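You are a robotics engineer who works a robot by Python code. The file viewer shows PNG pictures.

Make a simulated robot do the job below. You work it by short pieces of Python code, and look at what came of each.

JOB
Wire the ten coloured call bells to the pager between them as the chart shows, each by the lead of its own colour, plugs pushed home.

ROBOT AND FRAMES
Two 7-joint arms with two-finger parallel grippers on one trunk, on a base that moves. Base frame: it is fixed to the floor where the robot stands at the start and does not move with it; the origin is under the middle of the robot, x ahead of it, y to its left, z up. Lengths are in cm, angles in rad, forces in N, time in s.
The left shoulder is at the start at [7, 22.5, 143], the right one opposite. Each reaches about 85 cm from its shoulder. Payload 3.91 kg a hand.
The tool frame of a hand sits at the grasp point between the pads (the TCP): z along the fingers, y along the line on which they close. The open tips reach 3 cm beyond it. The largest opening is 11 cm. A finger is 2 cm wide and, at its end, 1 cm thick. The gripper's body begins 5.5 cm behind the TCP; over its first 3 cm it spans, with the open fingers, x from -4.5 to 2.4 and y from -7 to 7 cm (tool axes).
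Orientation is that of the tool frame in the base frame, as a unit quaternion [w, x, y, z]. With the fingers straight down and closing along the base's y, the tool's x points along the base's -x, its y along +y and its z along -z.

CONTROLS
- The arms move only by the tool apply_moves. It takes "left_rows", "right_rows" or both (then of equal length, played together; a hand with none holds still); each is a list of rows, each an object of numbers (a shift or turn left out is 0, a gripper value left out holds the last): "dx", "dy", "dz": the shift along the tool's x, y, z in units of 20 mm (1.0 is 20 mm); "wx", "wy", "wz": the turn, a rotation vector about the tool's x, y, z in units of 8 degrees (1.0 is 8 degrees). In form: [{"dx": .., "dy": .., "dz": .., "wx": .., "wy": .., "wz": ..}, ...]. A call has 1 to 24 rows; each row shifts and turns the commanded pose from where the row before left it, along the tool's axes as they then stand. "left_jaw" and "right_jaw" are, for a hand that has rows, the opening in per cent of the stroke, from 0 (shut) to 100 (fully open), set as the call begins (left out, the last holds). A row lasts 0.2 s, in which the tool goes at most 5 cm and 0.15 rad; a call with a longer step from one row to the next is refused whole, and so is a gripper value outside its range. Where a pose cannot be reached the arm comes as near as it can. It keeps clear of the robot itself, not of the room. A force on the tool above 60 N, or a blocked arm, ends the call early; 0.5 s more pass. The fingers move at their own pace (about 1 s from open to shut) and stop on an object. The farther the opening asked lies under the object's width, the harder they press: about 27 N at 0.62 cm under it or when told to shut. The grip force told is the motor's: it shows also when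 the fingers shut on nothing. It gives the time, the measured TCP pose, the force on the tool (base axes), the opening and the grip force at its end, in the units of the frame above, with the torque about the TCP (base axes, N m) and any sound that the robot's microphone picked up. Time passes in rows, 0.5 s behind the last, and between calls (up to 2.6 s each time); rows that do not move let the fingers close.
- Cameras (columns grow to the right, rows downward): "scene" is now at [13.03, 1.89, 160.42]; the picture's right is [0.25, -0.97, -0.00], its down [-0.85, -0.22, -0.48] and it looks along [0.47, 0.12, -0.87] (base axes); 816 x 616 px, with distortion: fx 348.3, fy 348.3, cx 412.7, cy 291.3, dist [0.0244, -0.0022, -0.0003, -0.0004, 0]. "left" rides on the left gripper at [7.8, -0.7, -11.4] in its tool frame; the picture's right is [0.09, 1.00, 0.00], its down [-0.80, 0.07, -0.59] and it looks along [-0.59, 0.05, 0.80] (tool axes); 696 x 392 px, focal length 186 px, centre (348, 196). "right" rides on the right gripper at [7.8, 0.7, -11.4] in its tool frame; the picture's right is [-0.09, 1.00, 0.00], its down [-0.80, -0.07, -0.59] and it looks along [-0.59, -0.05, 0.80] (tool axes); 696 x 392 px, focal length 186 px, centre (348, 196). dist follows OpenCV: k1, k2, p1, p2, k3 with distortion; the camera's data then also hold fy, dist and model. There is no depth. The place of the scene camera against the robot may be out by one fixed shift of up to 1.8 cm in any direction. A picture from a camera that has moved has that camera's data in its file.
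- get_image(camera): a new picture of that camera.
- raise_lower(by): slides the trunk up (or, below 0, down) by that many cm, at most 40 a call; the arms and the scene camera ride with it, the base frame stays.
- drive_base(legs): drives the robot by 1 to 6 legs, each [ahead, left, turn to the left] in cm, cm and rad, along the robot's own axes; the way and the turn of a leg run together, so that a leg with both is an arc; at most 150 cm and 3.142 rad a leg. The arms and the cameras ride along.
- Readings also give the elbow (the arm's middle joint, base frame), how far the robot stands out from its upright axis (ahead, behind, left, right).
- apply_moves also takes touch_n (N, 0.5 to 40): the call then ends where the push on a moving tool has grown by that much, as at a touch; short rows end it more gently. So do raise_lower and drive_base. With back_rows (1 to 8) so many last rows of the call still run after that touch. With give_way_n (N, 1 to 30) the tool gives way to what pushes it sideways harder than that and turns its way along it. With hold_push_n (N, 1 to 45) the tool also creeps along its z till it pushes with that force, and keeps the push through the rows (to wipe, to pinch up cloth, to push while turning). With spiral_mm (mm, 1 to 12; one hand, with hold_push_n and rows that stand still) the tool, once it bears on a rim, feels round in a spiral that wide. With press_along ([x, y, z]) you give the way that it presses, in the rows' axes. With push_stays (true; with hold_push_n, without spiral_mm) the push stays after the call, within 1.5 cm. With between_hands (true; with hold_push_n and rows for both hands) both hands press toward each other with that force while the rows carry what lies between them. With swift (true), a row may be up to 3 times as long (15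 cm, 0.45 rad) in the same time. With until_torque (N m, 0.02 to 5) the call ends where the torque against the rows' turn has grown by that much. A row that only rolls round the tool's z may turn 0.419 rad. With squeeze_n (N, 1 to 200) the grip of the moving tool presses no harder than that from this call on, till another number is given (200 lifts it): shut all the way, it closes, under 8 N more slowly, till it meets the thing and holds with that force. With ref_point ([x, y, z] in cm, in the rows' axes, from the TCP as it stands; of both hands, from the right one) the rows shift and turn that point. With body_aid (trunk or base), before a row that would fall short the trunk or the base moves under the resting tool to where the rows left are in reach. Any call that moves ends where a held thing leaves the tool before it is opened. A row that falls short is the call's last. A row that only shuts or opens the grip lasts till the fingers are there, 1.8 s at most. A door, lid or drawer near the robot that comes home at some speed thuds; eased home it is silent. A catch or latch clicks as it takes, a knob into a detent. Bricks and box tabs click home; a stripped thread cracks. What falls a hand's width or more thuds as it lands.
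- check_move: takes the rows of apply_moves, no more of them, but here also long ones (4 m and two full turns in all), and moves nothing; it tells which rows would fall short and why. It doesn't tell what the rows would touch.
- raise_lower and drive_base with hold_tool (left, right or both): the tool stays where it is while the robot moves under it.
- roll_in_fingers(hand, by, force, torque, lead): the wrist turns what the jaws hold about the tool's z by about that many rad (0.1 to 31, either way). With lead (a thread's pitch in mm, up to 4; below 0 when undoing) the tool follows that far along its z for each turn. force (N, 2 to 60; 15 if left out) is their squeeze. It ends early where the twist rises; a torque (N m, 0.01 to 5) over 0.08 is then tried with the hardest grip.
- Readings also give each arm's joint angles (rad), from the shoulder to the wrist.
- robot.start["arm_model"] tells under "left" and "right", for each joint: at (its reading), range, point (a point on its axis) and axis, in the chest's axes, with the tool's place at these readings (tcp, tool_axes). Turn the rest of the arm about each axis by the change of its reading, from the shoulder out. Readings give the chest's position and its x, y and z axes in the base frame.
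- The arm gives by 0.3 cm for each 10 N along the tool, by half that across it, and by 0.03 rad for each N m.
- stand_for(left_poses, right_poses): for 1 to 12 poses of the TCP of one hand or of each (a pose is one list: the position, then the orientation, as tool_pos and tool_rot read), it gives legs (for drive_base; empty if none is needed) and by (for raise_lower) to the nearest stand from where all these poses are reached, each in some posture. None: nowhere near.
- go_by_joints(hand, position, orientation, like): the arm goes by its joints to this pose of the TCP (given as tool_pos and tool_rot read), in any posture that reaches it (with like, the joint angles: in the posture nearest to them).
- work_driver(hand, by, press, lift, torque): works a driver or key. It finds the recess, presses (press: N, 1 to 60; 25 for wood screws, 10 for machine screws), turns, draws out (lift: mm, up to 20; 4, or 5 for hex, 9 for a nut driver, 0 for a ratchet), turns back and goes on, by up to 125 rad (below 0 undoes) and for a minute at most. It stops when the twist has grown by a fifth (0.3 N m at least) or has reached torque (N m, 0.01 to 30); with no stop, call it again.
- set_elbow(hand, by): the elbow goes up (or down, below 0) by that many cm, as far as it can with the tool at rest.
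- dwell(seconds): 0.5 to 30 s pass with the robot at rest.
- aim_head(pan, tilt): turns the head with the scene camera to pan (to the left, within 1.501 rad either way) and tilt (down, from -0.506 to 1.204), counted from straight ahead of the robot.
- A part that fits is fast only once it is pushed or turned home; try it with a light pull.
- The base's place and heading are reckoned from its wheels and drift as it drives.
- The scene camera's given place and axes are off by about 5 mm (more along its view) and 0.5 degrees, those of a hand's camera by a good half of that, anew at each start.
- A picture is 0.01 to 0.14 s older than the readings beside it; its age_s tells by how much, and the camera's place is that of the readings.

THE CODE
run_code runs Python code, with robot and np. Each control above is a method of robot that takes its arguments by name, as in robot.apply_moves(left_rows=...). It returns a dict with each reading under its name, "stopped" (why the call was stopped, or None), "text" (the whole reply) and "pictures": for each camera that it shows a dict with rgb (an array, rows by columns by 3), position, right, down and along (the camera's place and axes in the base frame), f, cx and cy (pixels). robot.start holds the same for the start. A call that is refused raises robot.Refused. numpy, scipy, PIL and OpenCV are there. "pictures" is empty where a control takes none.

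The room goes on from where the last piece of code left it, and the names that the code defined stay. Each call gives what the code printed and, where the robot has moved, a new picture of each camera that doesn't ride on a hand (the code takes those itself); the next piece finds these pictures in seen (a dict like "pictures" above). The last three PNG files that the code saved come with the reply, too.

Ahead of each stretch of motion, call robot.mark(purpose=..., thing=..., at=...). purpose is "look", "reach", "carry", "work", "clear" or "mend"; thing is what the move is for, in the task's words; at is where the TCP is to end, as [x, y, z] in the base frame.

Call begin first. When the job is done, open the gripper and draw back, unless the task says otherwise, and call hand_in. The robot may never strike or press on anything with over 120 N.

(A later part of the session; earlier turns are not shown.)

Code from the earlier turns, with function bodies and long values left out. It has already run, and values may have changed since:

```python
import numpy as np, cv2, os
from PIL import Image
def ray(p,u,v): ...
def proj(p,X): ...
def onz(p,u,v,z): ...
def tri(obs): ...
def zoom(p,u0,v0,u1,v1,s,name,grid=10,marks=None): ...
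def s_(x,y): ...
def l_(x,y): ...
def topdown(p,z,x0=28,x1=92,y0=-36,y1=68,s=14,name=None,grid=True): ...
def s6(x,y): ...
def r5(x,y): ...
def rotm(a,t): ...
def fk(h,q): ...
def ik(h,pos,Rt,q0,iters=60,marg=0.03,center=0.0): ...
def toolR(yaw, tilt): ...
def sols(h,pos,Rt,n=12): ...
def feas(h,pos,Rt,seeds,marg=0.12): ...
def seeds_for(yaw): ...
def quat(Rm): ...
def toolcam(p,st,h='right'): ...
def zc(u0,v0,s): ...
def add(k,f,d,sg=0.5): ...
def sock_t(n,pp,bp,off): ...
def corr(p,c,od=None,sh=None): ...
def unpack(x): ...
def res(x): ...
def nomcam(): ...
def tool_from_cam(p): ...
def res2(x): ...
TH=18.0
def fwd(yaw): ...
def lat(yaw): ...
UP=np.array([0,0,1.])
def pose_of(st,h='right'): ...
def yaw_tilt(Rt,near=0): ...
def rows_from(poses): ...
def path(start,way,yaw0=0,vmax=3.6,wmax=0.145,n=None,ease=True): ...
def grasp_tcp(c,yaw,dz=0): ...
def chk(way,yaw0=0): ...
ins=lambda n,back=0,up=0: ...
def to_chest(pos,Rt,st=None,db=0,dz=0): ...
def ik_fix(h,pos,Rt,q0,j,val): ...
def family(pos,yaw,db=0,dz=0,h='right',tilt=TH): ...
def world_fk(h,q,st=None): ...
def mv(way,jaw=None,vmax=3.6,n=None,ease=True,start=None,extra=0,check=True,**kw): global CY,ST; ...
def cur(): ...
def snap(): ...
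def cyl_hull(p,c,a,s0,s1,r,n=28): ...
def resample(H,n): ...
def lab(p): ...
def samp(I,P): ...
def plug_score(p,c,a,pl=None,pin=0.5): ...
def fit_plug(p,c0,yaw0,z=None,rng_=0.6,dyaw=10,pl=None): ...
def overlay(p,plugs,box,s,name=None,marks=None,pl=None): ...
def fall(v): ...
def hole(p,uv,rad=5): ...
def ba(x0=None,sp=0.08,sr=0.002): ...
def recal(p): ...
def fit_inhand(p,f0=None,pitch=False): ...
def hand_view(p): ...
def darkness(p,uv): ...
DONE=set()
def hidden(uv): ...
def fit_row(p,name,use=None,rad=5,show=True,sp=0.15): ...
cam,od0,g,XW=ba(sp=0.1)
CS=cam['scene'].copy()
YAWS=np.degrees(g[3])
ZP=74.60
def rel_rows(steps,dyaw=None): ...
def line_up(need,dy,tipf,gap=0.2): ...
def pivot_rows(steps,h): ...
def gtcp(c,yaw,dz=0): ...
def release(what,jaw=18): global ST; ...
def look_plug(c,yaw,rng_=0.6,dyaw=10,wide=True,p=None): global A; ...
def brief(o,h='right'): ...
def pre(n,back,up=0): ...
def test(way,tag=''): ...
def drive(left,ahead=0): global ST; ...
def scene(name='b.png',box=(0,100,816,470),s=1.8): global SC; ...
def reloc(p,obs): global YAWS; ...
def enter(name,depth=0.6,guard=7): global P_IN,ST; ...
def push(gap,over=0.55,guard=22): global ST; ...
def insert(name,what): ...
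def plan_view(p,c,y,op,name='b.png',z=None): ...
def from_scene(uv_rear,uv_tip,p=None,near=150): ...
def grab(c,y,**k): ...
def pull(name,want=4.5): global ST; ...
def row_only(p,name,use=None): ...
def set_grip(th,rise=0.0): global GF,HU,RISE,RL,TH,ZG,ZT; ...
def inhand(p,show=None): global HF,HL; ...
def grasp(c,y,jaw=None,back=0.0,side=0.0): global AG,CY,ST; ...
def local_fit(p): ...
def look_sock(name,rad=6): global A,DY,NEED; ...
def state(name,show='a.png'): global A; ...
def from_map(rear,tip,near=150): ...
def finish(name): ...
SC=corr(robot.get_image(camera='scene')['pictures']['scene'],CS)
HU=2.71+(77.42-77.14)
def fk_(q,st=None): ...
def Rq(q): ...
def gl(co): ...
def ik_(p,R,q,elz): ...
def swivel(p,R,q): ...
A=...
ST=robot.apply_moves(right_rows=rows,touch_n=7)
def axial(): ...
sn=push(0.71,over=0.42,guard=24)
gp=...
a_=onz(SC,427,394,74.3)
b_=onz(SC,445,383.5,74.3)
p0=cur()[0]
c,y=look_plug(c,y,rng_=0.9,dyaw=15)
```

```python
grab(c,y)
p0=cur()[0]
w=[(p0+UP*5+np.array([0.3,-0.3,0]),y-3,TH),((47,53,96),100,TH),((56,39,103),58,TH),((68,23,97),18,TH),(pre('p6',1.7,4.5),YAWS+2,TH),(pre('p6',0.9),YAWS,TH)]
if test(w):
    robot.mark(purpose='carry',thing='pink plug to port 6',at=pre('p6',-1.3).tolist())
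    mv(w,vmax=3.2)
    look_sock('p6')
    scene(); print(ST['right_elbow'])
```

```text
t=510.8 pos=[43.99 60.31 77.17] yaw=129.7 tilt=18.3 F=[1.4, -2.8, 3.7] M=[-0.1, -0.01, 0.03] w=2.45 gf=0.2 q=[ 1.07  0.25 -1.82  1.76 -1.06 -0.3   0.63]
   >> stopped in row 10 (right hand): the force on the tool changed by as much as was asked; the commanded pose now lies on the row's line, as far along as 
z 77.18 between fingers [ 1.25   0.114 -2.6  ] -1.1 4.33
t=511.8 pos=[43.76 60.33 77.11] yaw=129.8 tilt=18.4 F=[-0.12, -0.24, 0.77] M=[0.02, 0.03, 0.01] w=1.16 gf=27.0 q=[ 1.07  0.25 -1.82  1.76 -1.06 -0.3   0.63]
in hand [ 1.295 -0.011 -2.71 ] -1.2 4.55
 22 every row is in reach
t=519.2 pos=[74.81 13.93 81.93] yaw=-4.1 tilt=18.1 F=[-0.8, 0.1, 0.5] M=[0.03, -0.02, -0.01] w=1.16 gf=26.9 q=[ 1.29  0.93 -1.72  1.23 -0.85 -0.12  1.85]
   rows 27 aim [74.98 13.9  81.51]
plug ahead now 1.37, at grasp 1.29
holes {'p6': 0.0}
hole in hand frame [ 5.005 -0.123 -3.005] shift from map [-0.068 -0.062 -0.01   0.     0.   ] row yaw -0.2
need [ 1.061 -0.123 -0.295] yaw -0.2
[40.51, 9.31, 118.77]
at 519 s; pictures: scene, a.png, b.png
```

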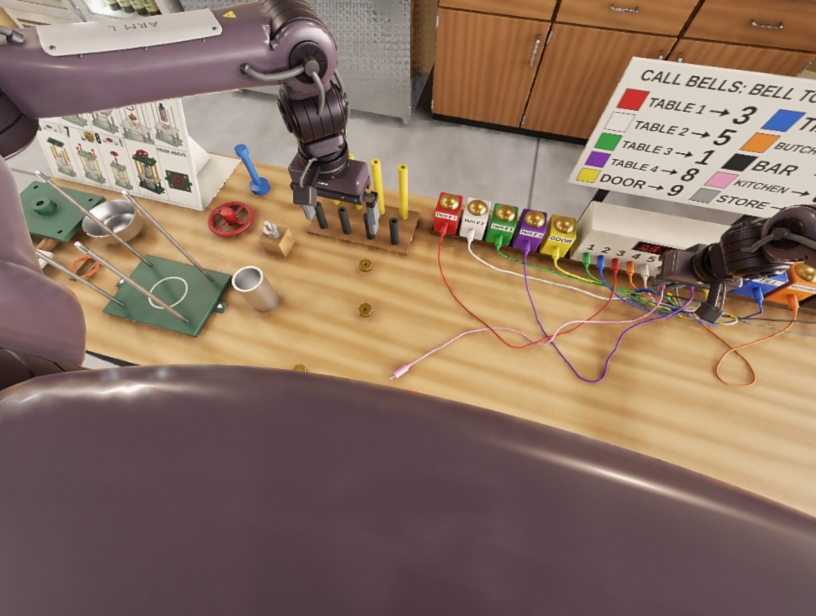

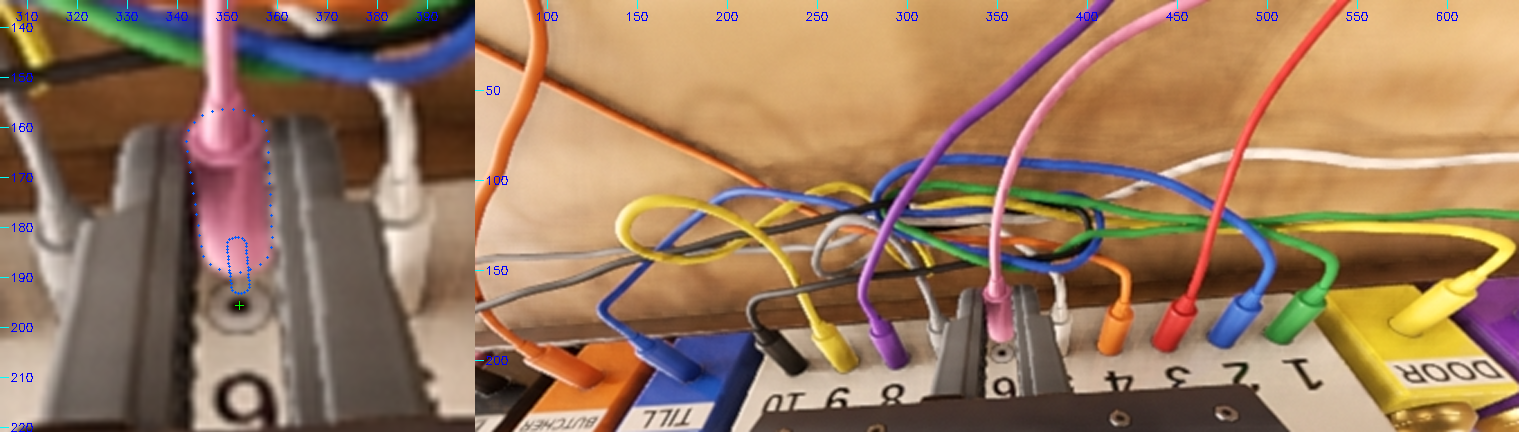

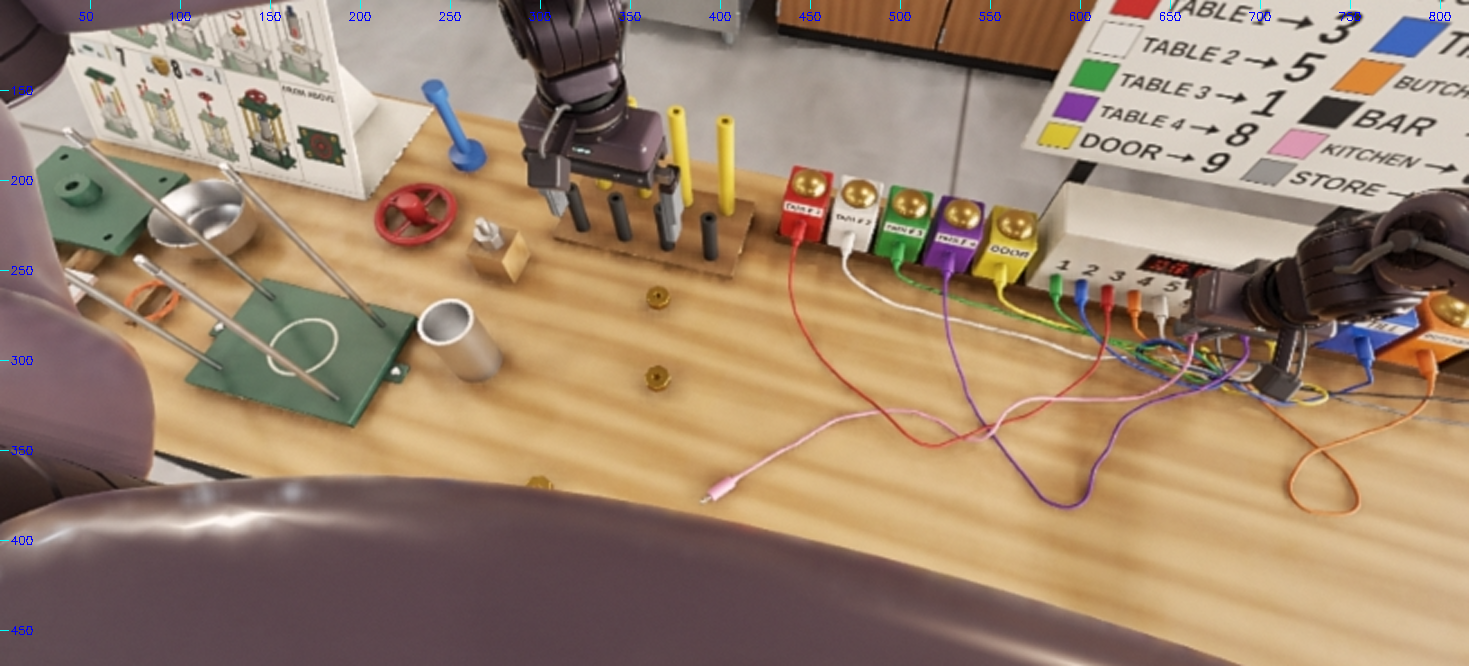

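```python
HF=1.33; NEED[0]-=0.035
robot.mark(purpose='work',thing='push pink plug home in port 6',at=pre('p6',-1.3).tolist())
def gap_map(name):
    global A
    A=snap(); Xh=row_only(A,name); overlay(hand_view(A),[(np.array([HF,-0.02,-HU]),fwd(-0.5))],(310,140,395,215),5,'a.png')
    g_=Xh[0]+MO-HF-1.35; print('socket',Xh,'gap %.2f'%g_,'(plug moved %.2f)'%(local_fit(A)-HF)); return g_
MO=-0.07
enter('p6',depth=0.75); gp=gap_map('p6')
if gp<1.05:
    sn=push(gp,over=0.48,guard=24); gp=gap_map('p6'); print(sn,gp,axial())
    if sn and gp<0.18:
        pull('p6',want=3.8); gp2=gap_map('p6')
        if axial()<1.5 and gp2<gp+0.1: pull('p6',want=3.8); gp2=gap_map('p6')
        print('pull',axial(),gp,gp2)
```

```text
t=521.8 pos=[76.53 13.77 81.58] yaw=-4.6 tilt=18.0 F=[-5.62, -0.26, 3.53] M=[-0.01, 0.08, -0.01] w=1.16 gf=27.1 q=[ 1.29  0.87 -1.72  1.13 -0.86 -0.09  1.83]
   >> stopped in row 10 (right hand): the force on the tool changed by as much as was asked; the commanded pose now lies on the row's line, as far along as 
   few holes []
socket [ 3.313 -0.027 -2.765] gap 0.56 (plug moved -0.00)
t=523.4 pos=[77.27 13.72 81.58] yaw=-4.7 tilt=17.5 F=[-10.89, 0.8, 3.65] M=[0.03, 0.12, -0.01] w=1.16 gf=26.4 q=[ 1.29  0.83 -1.71  1.07 -0.87 -0.08  1.82]
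   >> heard: snap
   few holes []
socket [ 2.652  0.009 -2.746] gap -0.10 (plug moved -0.04)
True -0.097996228192748 -10.91923328838093
t=524.5 pos=[77.24 13.72 81.54] yaw=-4.7 tilt=18.2 F=[2.88, -0.67, -1.07] M=[0.0, -0.01, 0.0] w=1.16 gf=26.8 q=[ 1.29  0.86 -1.71  1.11 -0.86 -0.09  1.82]
pull 2.9 N
   few holes []
socket [ 2.708  0.022 -2.67 ] gap 0.07 (plug moved -0.00)
   few holes []
socket [ 2.708  0.022 -2.67 ] gap -0.04 (plug moved -0.00)
pull 2.923387492794381 -0.097996228192748 -0.04179906860915361
at 525 s; pictures: scene, a.png
```

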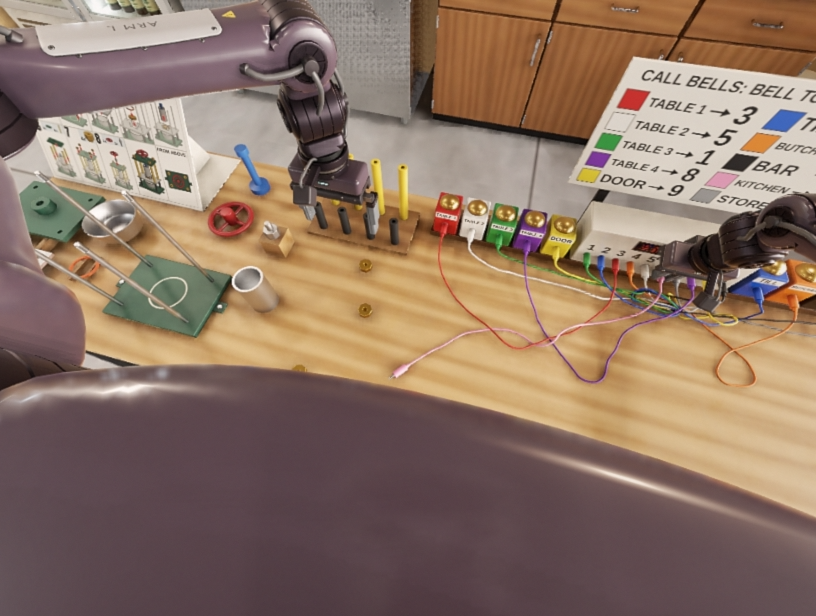

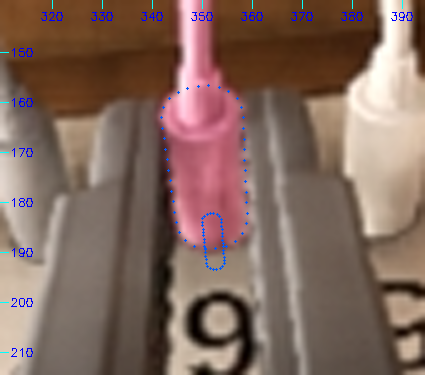

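```python
DONE.add('p6')
scene(); zoom(SC,470,290,640,390,8.5,'a.png',grid=10)
topdown(SC,74.5,40,85,0,70,s=17,name='c.png')
c,y=from_scene((406,367.5),(392,377),near=130)
```

```text
scene plug [49.103 63.744 74.6  ] 136.9 4.56
at 525 s; pictures: b.png, a.png, c.png
```

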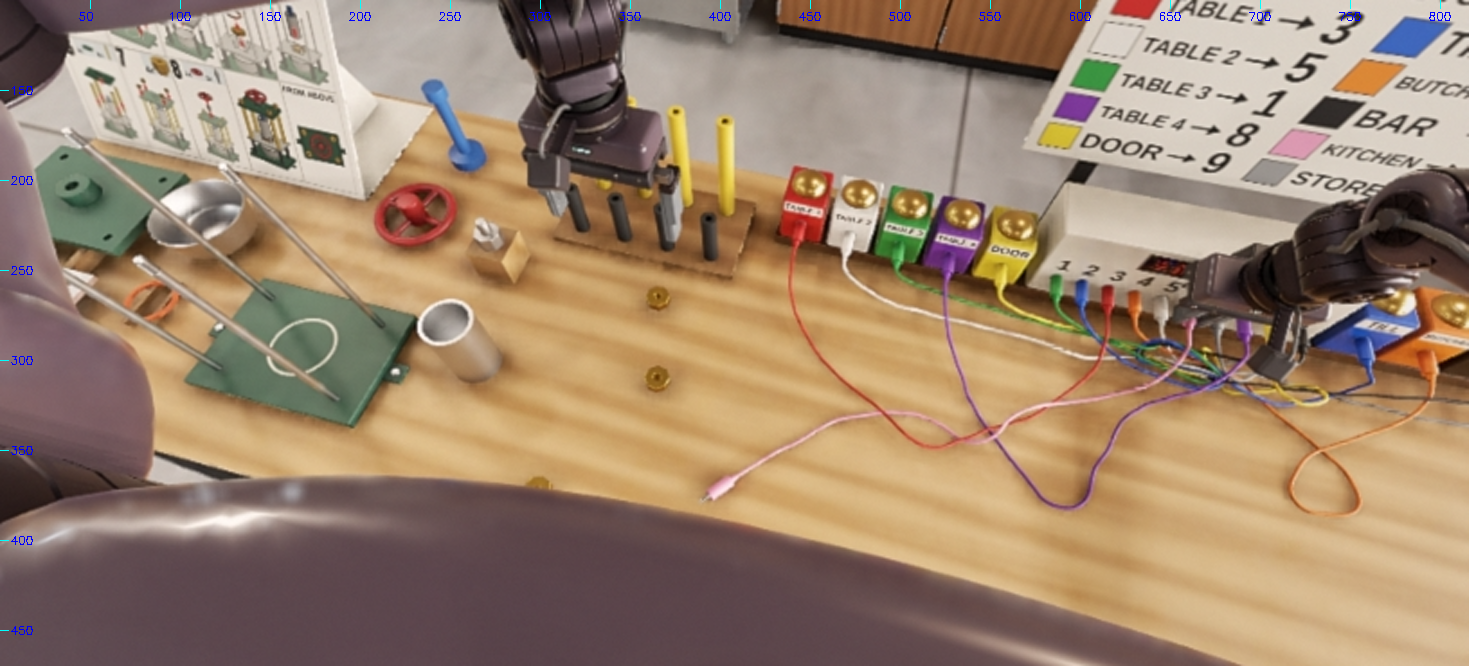

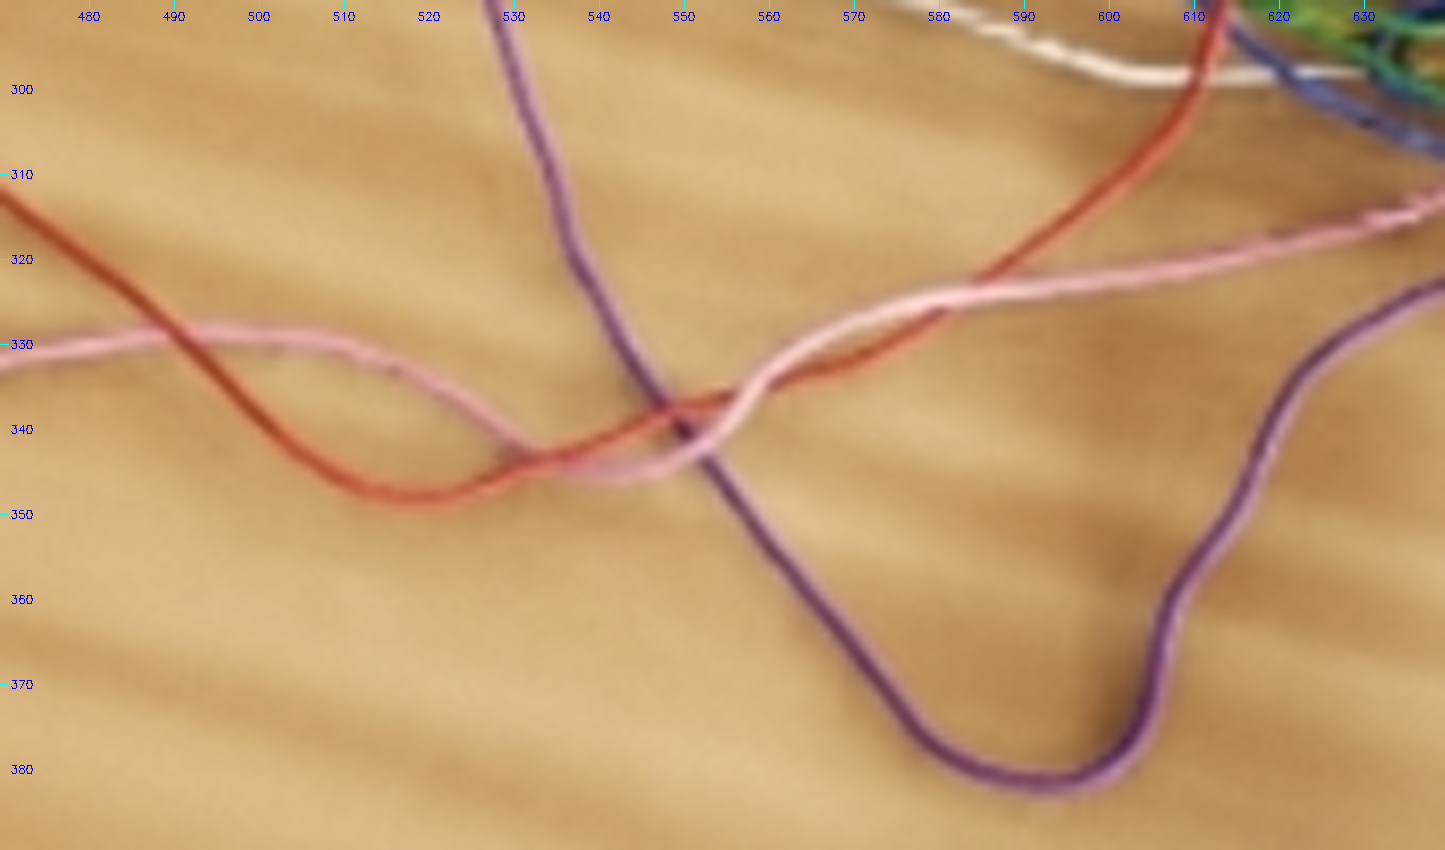

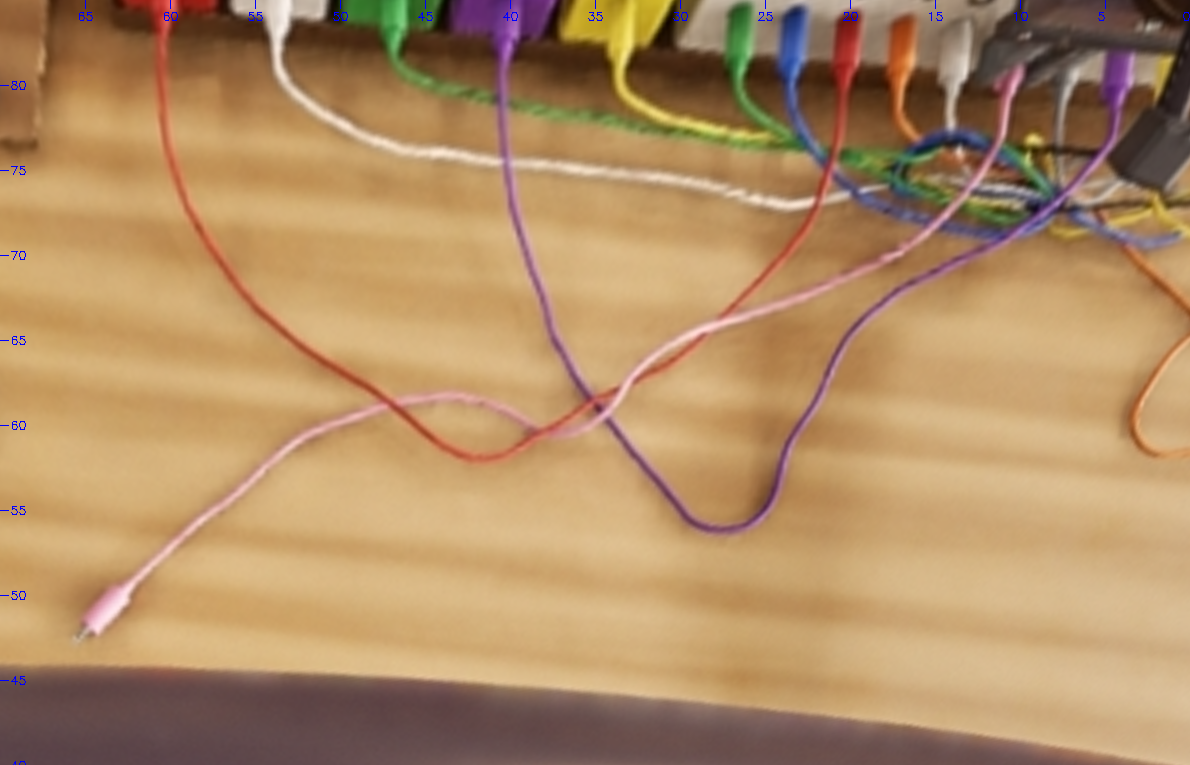

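```python
p0=cur()[0]
w=[(p0+UP*4.5-fwd(YAWS)*1,YAWS+3,TH),((63,36,92),y/2,TH),((52,58,86),y-8,TH),(gtcp(c,y,4.5),y,TH)]
if test(w+[(gtcp(c,y,0),y,TH)]):
    release('pink plug in port 6')
    robot.mark(purpose='reach',thing='second pink plug',at=gtcp(c,y).tolist())
    mv(w,jaw=22)
    c,y=look_plug(c,y,rng_=0.8,dyaw=12); plan_view(A,c,y,2.4); print(ST['right_elbow'])
```

```text
22 every row is in reach
t=525.3 pos=[76.86 13.65 81.55] yaw=-4.8 tilt=18.0 F=[2.17, -0.29, -0.58] M=[-0.03, -0.01, -0.02] w=1.94 gf=0.1 q=[ 1.29  0.86 -1.71  1.11 -0.87 -0.09  1.83]
t=530.5 pos=[50.01 62.77 81.49] yaw=137.0 tilt=18.0 F=[0.2, -0.1, -0.7] M=[-0.02, 0.02, 0.03] w=2.45 gf=0.0 q=[ 1.35  0.08 -1.91  1.61 -1.04  0.02  0.61]
   rows 21 aim [49.91 62.99 81.7 ]
plug [48.722 63.834 74.6  ] 136.9 score 4.73
[52.8, 30.87, 117.02]
at 531 s; pictures: scene, a.png, b.png
```

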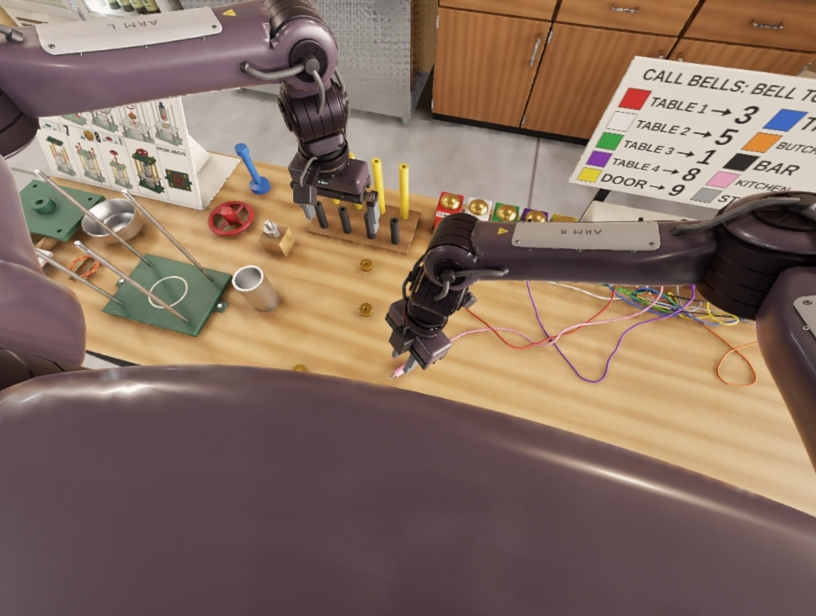

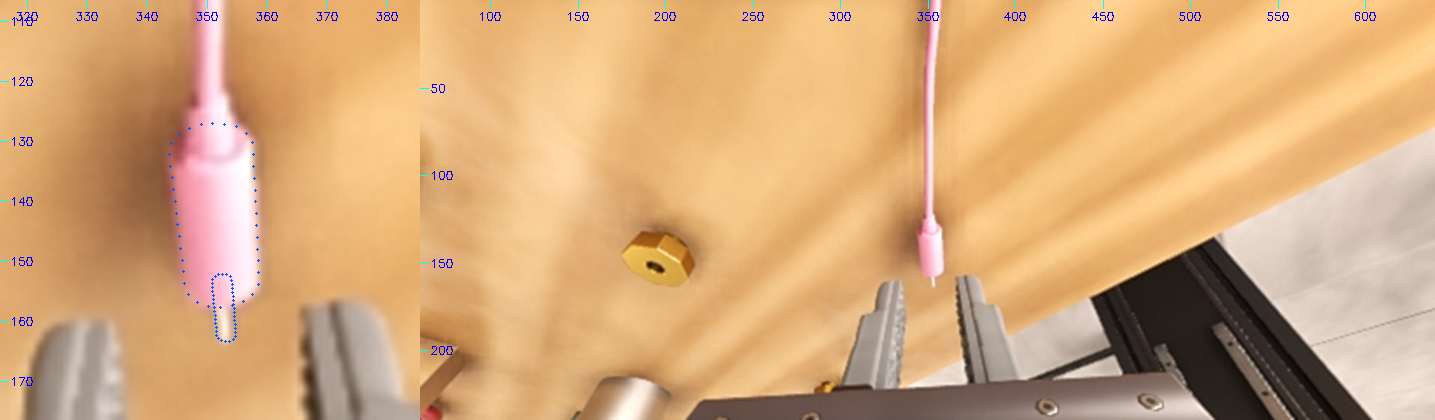

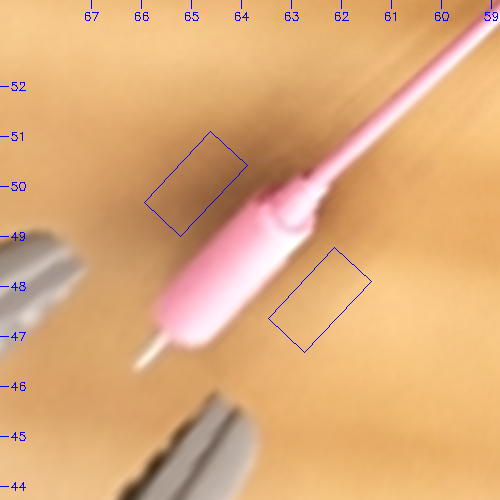

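```python
grab(c,y)
p0=cur()[0]
w=[(p0+UP*4.5+np.array([-0.2,-0.8,0]),y-3,TH),((46.5,52,87),112,TH),((47,39,89),75,TH),((52,27,91),38,TH)]
if test(w):
    robot.mark(purpose='carry',thing='pink plug to the pink bell',at=pre('pink',-1.3).tolist())
    mv(w,vmax=3.2)
    if not ST['stopped']: drive(-30)
    A=snap(); print('plug ahead now %.2f at grasp %.2f'%(local_fit(A),HF))
    scene(); print(ST['right_elbow'],proj(SC,XW['pink']))
```

```text
t=533.9 pos=[49.47 62.97 77.1 ] yaw=137.0 tilt=18.1 F=[-0.1, -0.6, 0.1] M=[0.0, 0.0, 0.03] w=2.45 gf=0.0 q=[ 1.26  0.06 -1.97  1.53 -0.97 -0.03  0.55]
   >> stopped in row 12 (right hand): the force on the tool changed by as much as was asked; the commanded pose now lies on the row's line, as far along as 
z 77.12 between fingers [ 1.005 -0.082 -2.6  ] -1.2 4.36
t=534.7 pos=[49.45 63.02 77.09] yaw=137.0 tilt=18.1 F=[-0.25, -0.74, 0.91] M=[-0.05, 0.04, 0.02] w=1.2 gf=26.7 q=[ 1.26  0.06 -1.97  1.53 -0.97 -0.02  0.55]
in hand [ 1.045  0.004 -2.71 ] -1.9 4.44
 15 every row is in reach
t=539.0 pos=[52.   27.12 91.06] yaw=38.1 tilt=18.3 F=[0.0, 0.1, 0.2] M=[0.02, 0.02, 0.04] w=1.2 gf=27.5 q=[ 1.41  1.53 -1.75  2.33 -1.   -0.23  1.52]
   rows 16 aim [52 27 91]
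t=541.6 pos=[49.82 -3.25 91.06] yaw=38.1 tilt=18.3 F=[-0.1, -0.1, -0.2] M=[-0.01, -0.03, -0.01] w=1.2 gf=26.9 q=[ 1.41  1.53 -1.74  2.33 -1.   -0.22  1.52]
base [16.46, 26.1, -0.076] stopped None
plug ahead now 1.09 at grasp 1.05
[22.21, -26.83, 123.3] [695.149 275.288]
at 542 s; pictures: scene, a.png, b.png
```

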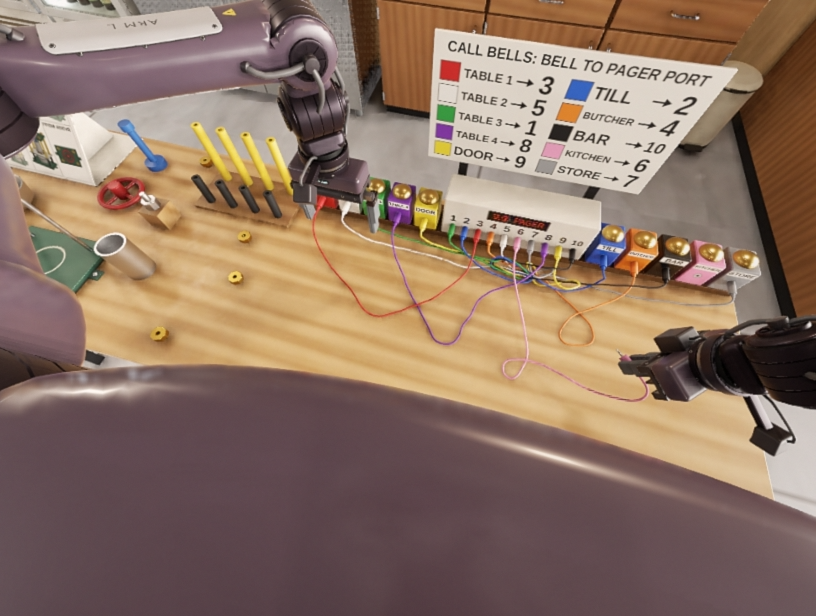

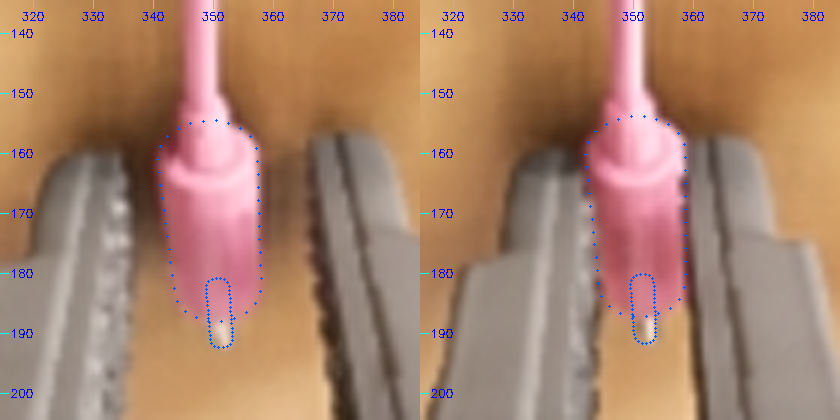

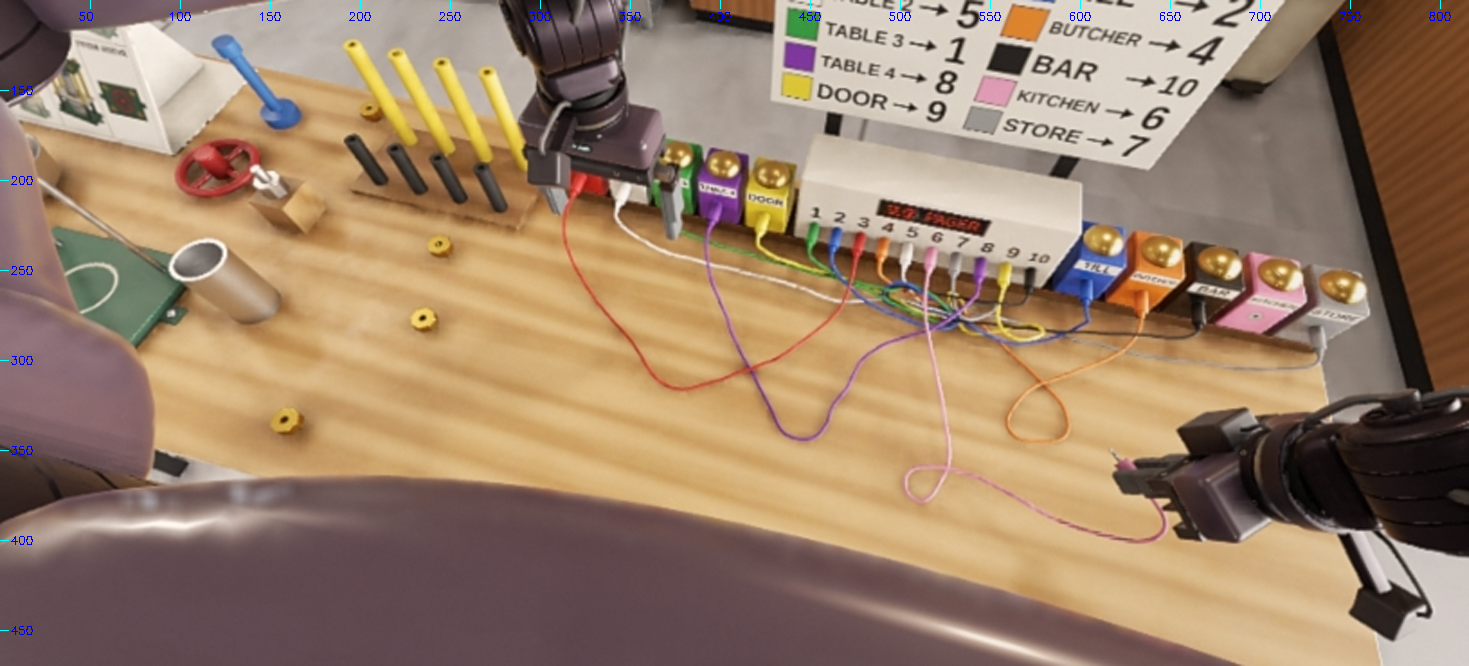

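```python
h=hole(SC,np.array([697.,275.5]),3); print(h)
reloc(SC,{'pink':tuple(h)})
w=[((60,-14,91),18,TH),(pre('pink',2.2,4.5)+lat(YAWS)*0.7,YAWS+4,TH),(pre('pink',1.1),YAWS,TH)]
if test(w+[(pre('pink',-1.9),YAWS,TH)]):
    mv(w,vmax=3.0)
    look_sock('pink')
```

```text
[697.219 275.318]
map shift [ 0.069 -0.416  0.   ] res 0.0
 11 every row is in reach
t=544.8 pos=[ 72.18 -23.98  81.5 ] yaw=-4.6 tilt=18.0 F=[-0.1, -0.1, 0.3] M=[0.01, 0.0, 0.01] w=1.2 gf=27.7 q=[ 1.29  0.97 -1.73  1.07 -0.84  0.    1.7 ]
   rows 13 aim [ 72.19 -23.77  81.51]
plug ahead now 1.09, at grasp 1.05
holes {'pink': 0.0}
hole in hand frame [ 4.818  0.154 -2.721] shift from map [-0.022 -0.094 -0.003  0.     0.   ] row yaw 0.27
need [ 1.123  0.154 -0.011] yaw 0.27
at 545 s; pictures: scene, a.png
```

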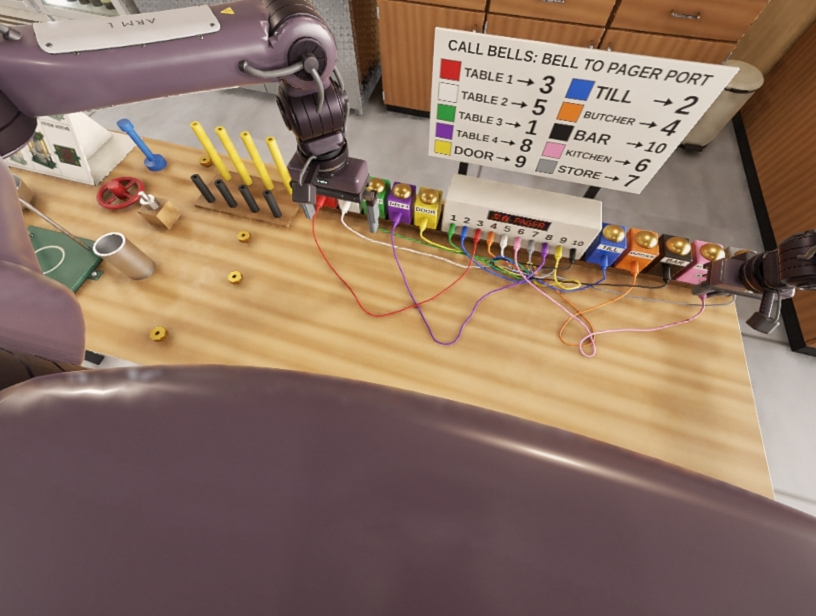

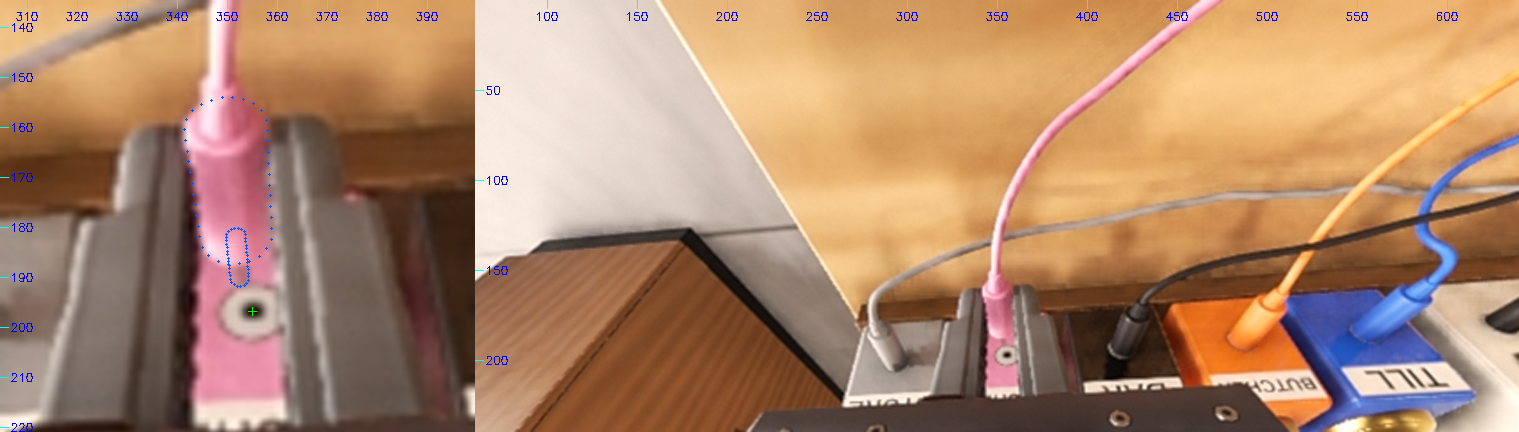

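```python
robot.mark(purpose='work',thing='push pink plug home in the pink bell',at=pre('pink',-1.3).tolist())
MO=-0.02
enter('pink',depth=0.75); gp=gap_map('pink')
if gp<1.05:
    sn=push(gp,over=0.5,guard=24); gp=gap_map('pink'); print(sn,gp,axial())
    if sn and gp<0.18:
        pull('pink',want=3.8); gp2=gap_map('pink')
        if axial()<1.5 and gp2<gp+0.1: pull('pink',want=3.8); gp2=gap_map('pink')
        print('pull',axial(),gp,gp2)
```

```text
t=547.0 pos=[ 73.89 -23.95  81.62] yaw=-4.2 tilt=18.1 F=[-3.13, -1.02, 0.66] M=[-0.04, 0.05, -0.05] w=1.2 gf=26.7 q=[ 1.29  0.9  -1.73  0.96 -0.84  0.03  1.67]
   few holes []
socket [ 3.144 -0.036 -2.765] gap 0.73 (plug moved -0.00)
t=548.8 pos=[ 74.64 -23.95  81.58] yaw=-4.4 tilt=17.3 F=[-13.81, 1.53, 3.03] M=[0.03, 0.2, 0.01] w=1.2 gf=27.1 q=[ 1.3   0.84 -1.73  0.87 -0.87  0.06  1.66]
   >> heard: snap
   few holes []
socket [ 2.435  0.02  -2.742] gap 0.02 (plug moved -0.00)
True 0.019386089532790418 -13.887166366961182
t=549.9 pos=[ 74.6  -23.93  81.54] yaw=-4.6 tilt=18.2 F=[2.36, -2.5, -2.28] M=[-0.12, 0.01, -0.09] w=1.2 gf=26.9 q=[ 1.29  0.88 -1.72  0.94 -0.85  0.04  1.67]
pull 2.5 N
   few holes []
socket [ 2.367 -0.025 -2.696] gap -0.01 (plug moved -0.00)
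   few holes []
socket [ 2.367 -0.025 -2.696] gap -0.05 (plug moved -0.00)
pull 2.547299021328139 0.019386089532790418 -0.04790964302034206
at 550 s; pictures: scene, a.png
```

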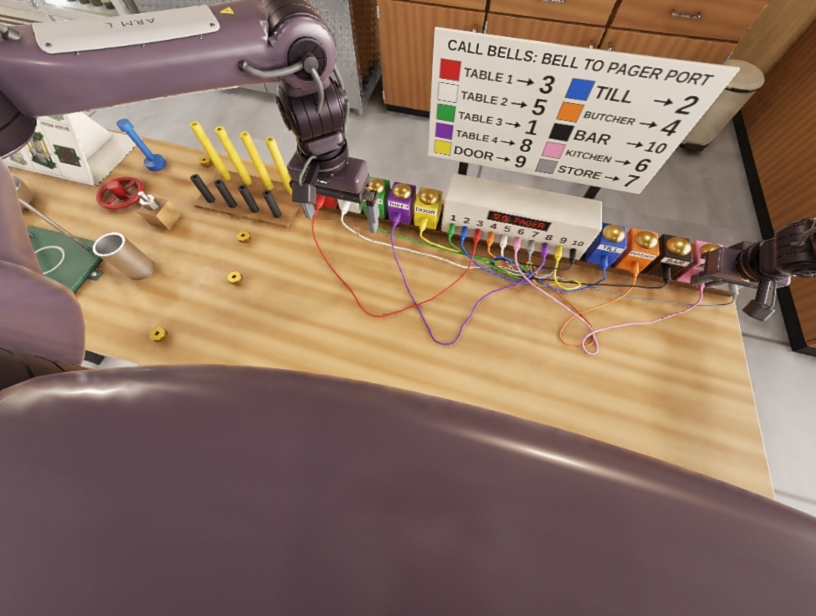

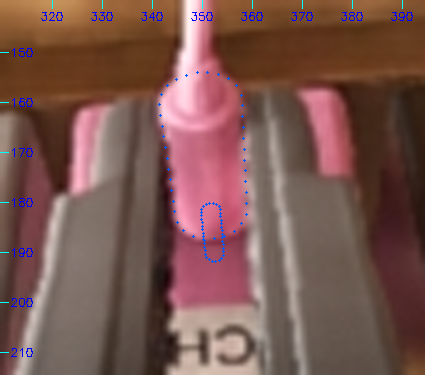

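```python
DONE.add('pink')
p0=cur()[0]
w=[(p0+UP*4.5-fwd(YAWS)*1,YAWS,TH),((66,-13,92),YAWS,TH),((62,-3,95.5),YAWS,12)]
if test(w):
    release('pink plug in the pink bell')
    robot.mark(purpose='clear',thing='hands clear of the bells and leads',at=[62,-3,95.5])
    mv(w,jaw=70)
    A=snap(); zoom(A,100,60,696,230,2.6,'a.png',grid=50)
    SC=corr(robot.get_image(camera='scene')['pictures']['scene'],CS); zoom(SC,290,160,780,370,3.2,'b.png',grid=50)
    Lp=robot.get_image(camera='left')['pictures']['left']
    Image.fromarray(Lp['rgb']).resize((1392,784),Image.BICUBIC).save('c.png')
```

```text
9 every row is in reach
t=551.3 pos=[ 74.51 -24.05  81.74] yaw=-4.7 tilt=18.0 F=[0.79, -0.57, -0.86] M=[0.02, 0.01, 0.01] w=1.95 gf=0.0 q=[ 1.29  0.88 -1.72  0.93 -0.85  0.04  1.67]
t=553.8 pos=[61.55 -3.01 95.61] yaw=-4.0 tilt=12.3 F=[-0.2, 0.7, 0.4] M=[0.0, 0.03, -0.01] w=7.72 gf=0.1 q=[ 1.57  1.07 -1.65  1.96 -1.35 -0.2   2.44]
   rows 10 aim [62.  -3.  95.5]
at 554 s; pictures: scene, a.png, b.png, c.png
```

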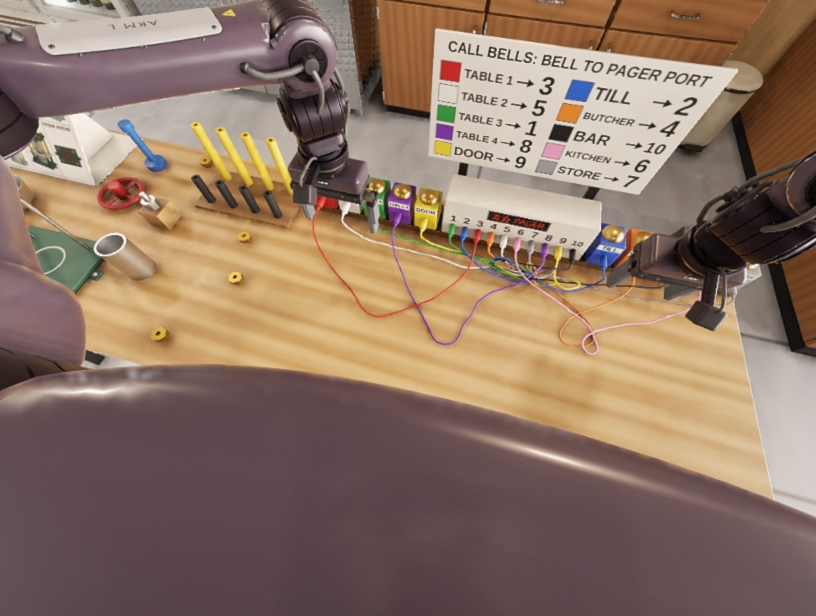

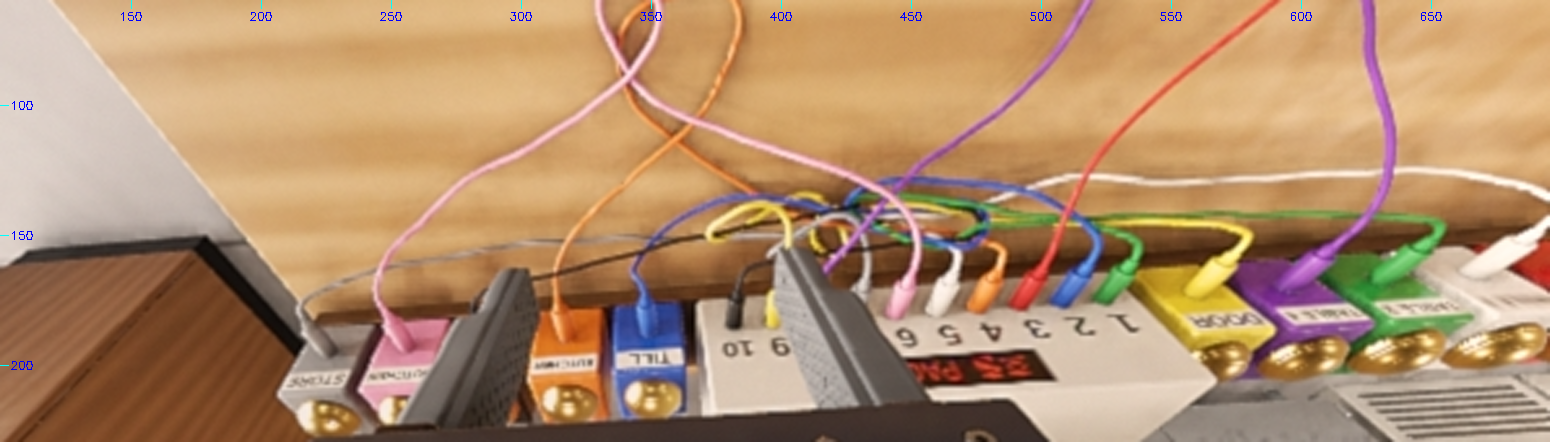

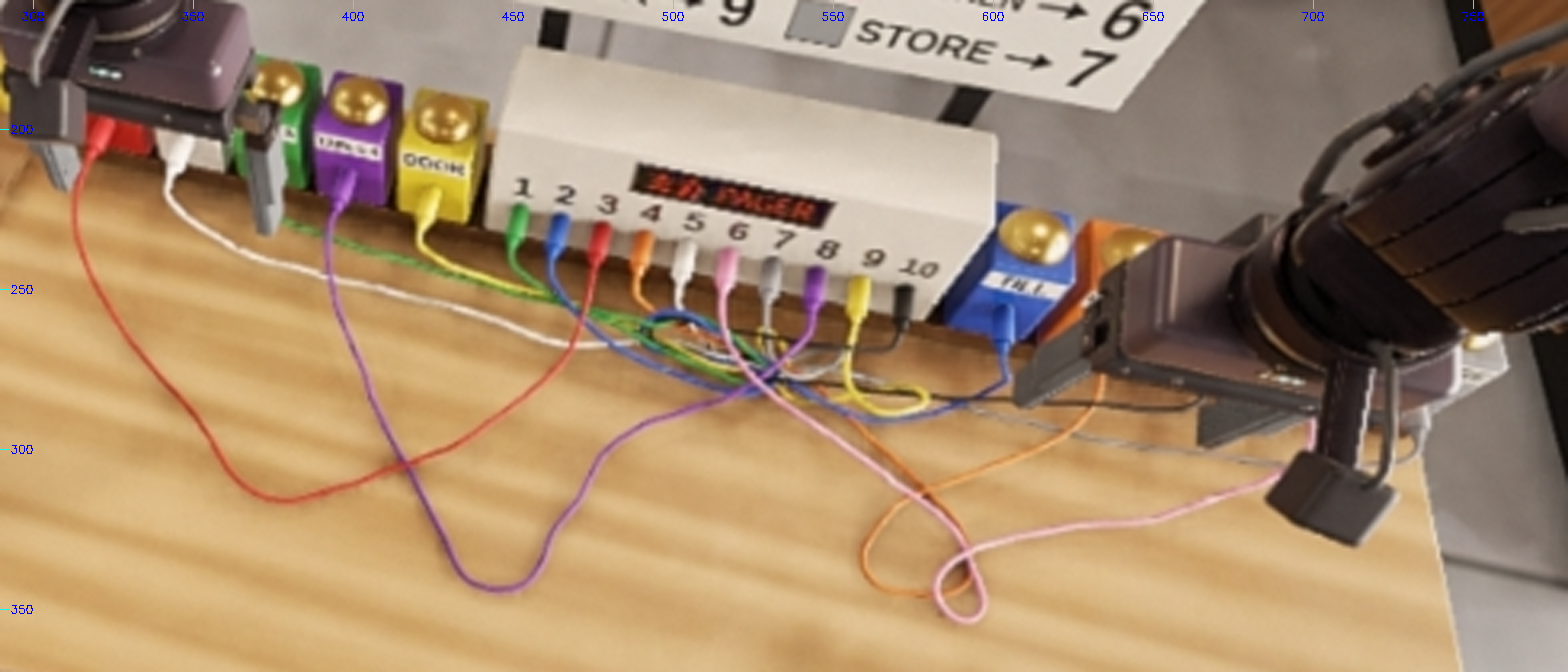

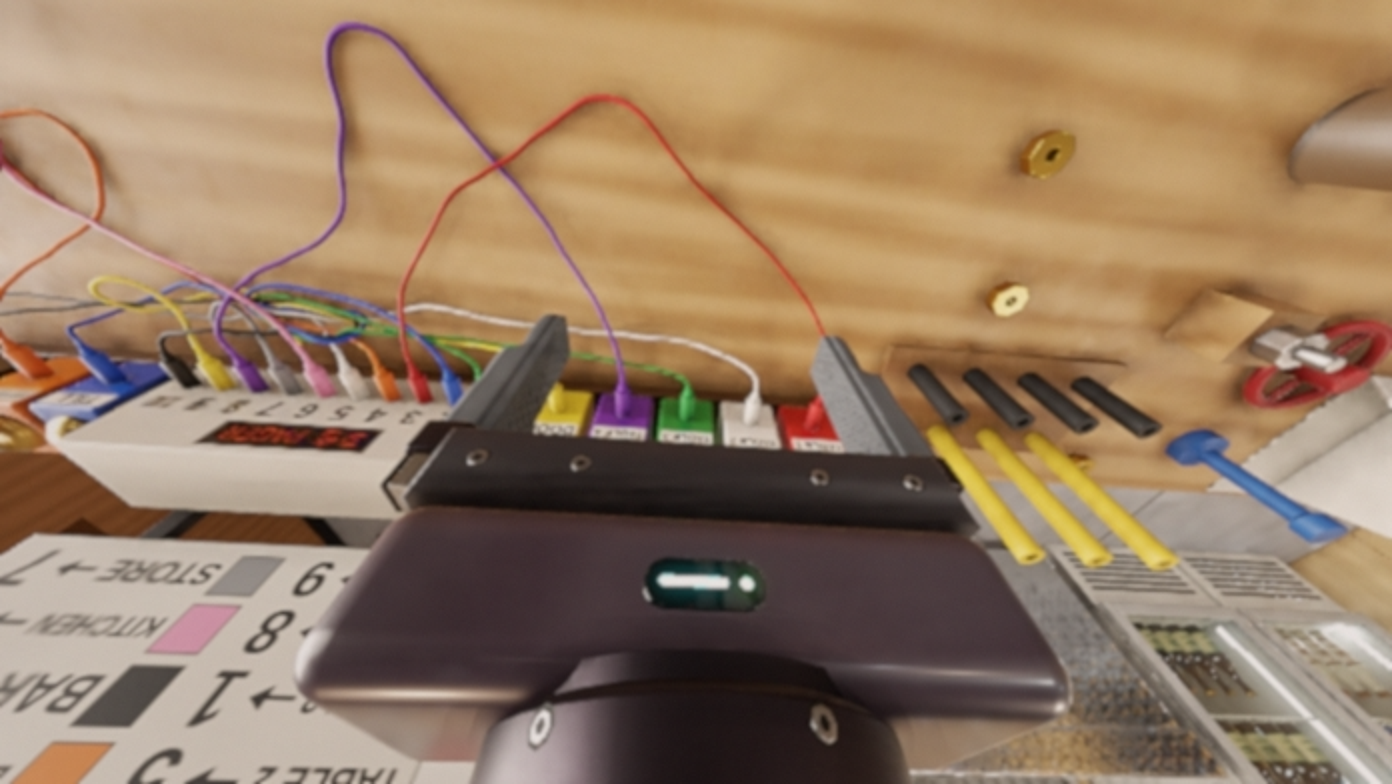

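```python
def avg(cam,n=5): return np.mean([robot.get_image(camera=cam)['pictures'][cam]['rgb'].astype(np.float32) for _ in range(n)],0)
def crop(im,b,s): return np.clip(cv2.resize(im[b[1]:b[3],b[0]:b[2]],None,fx=s,fy=s,interpolation=cv2.INTER_LANCZOS4),0,255).astype(np.uint8)
S_=avg('scene'); R_=avg('right'); L_=avg('left')
Image.fromarray(crop(S_,(435,205,595,275),9)).save('a.png')
Image.fromarray(np.vstack([crop(R_,(200,155,400,205),7),crop(R_,(370,150,570,200),7),crop(R_,(496,140,696,190),7)])).save('b.png')
Image.fromarray(np.vstack([crop(L_,(0,160,240,215),6),crop(L_,(220,175,460,230),6)])).save('c.png')
print(sorted(DONE),len(DONE))
```

```text
['black', 'blue', 'green', 'grey', 'orange', 'p1', 'p10', 'p2', 'p3', 'p4', 'p5', 'p6', 'p7', 'p8', 'p9', 'pink', 'purple', 'red', 'white', 'yellow'] 20
at 554 s; pictures: a.png, b.png, c.png
```

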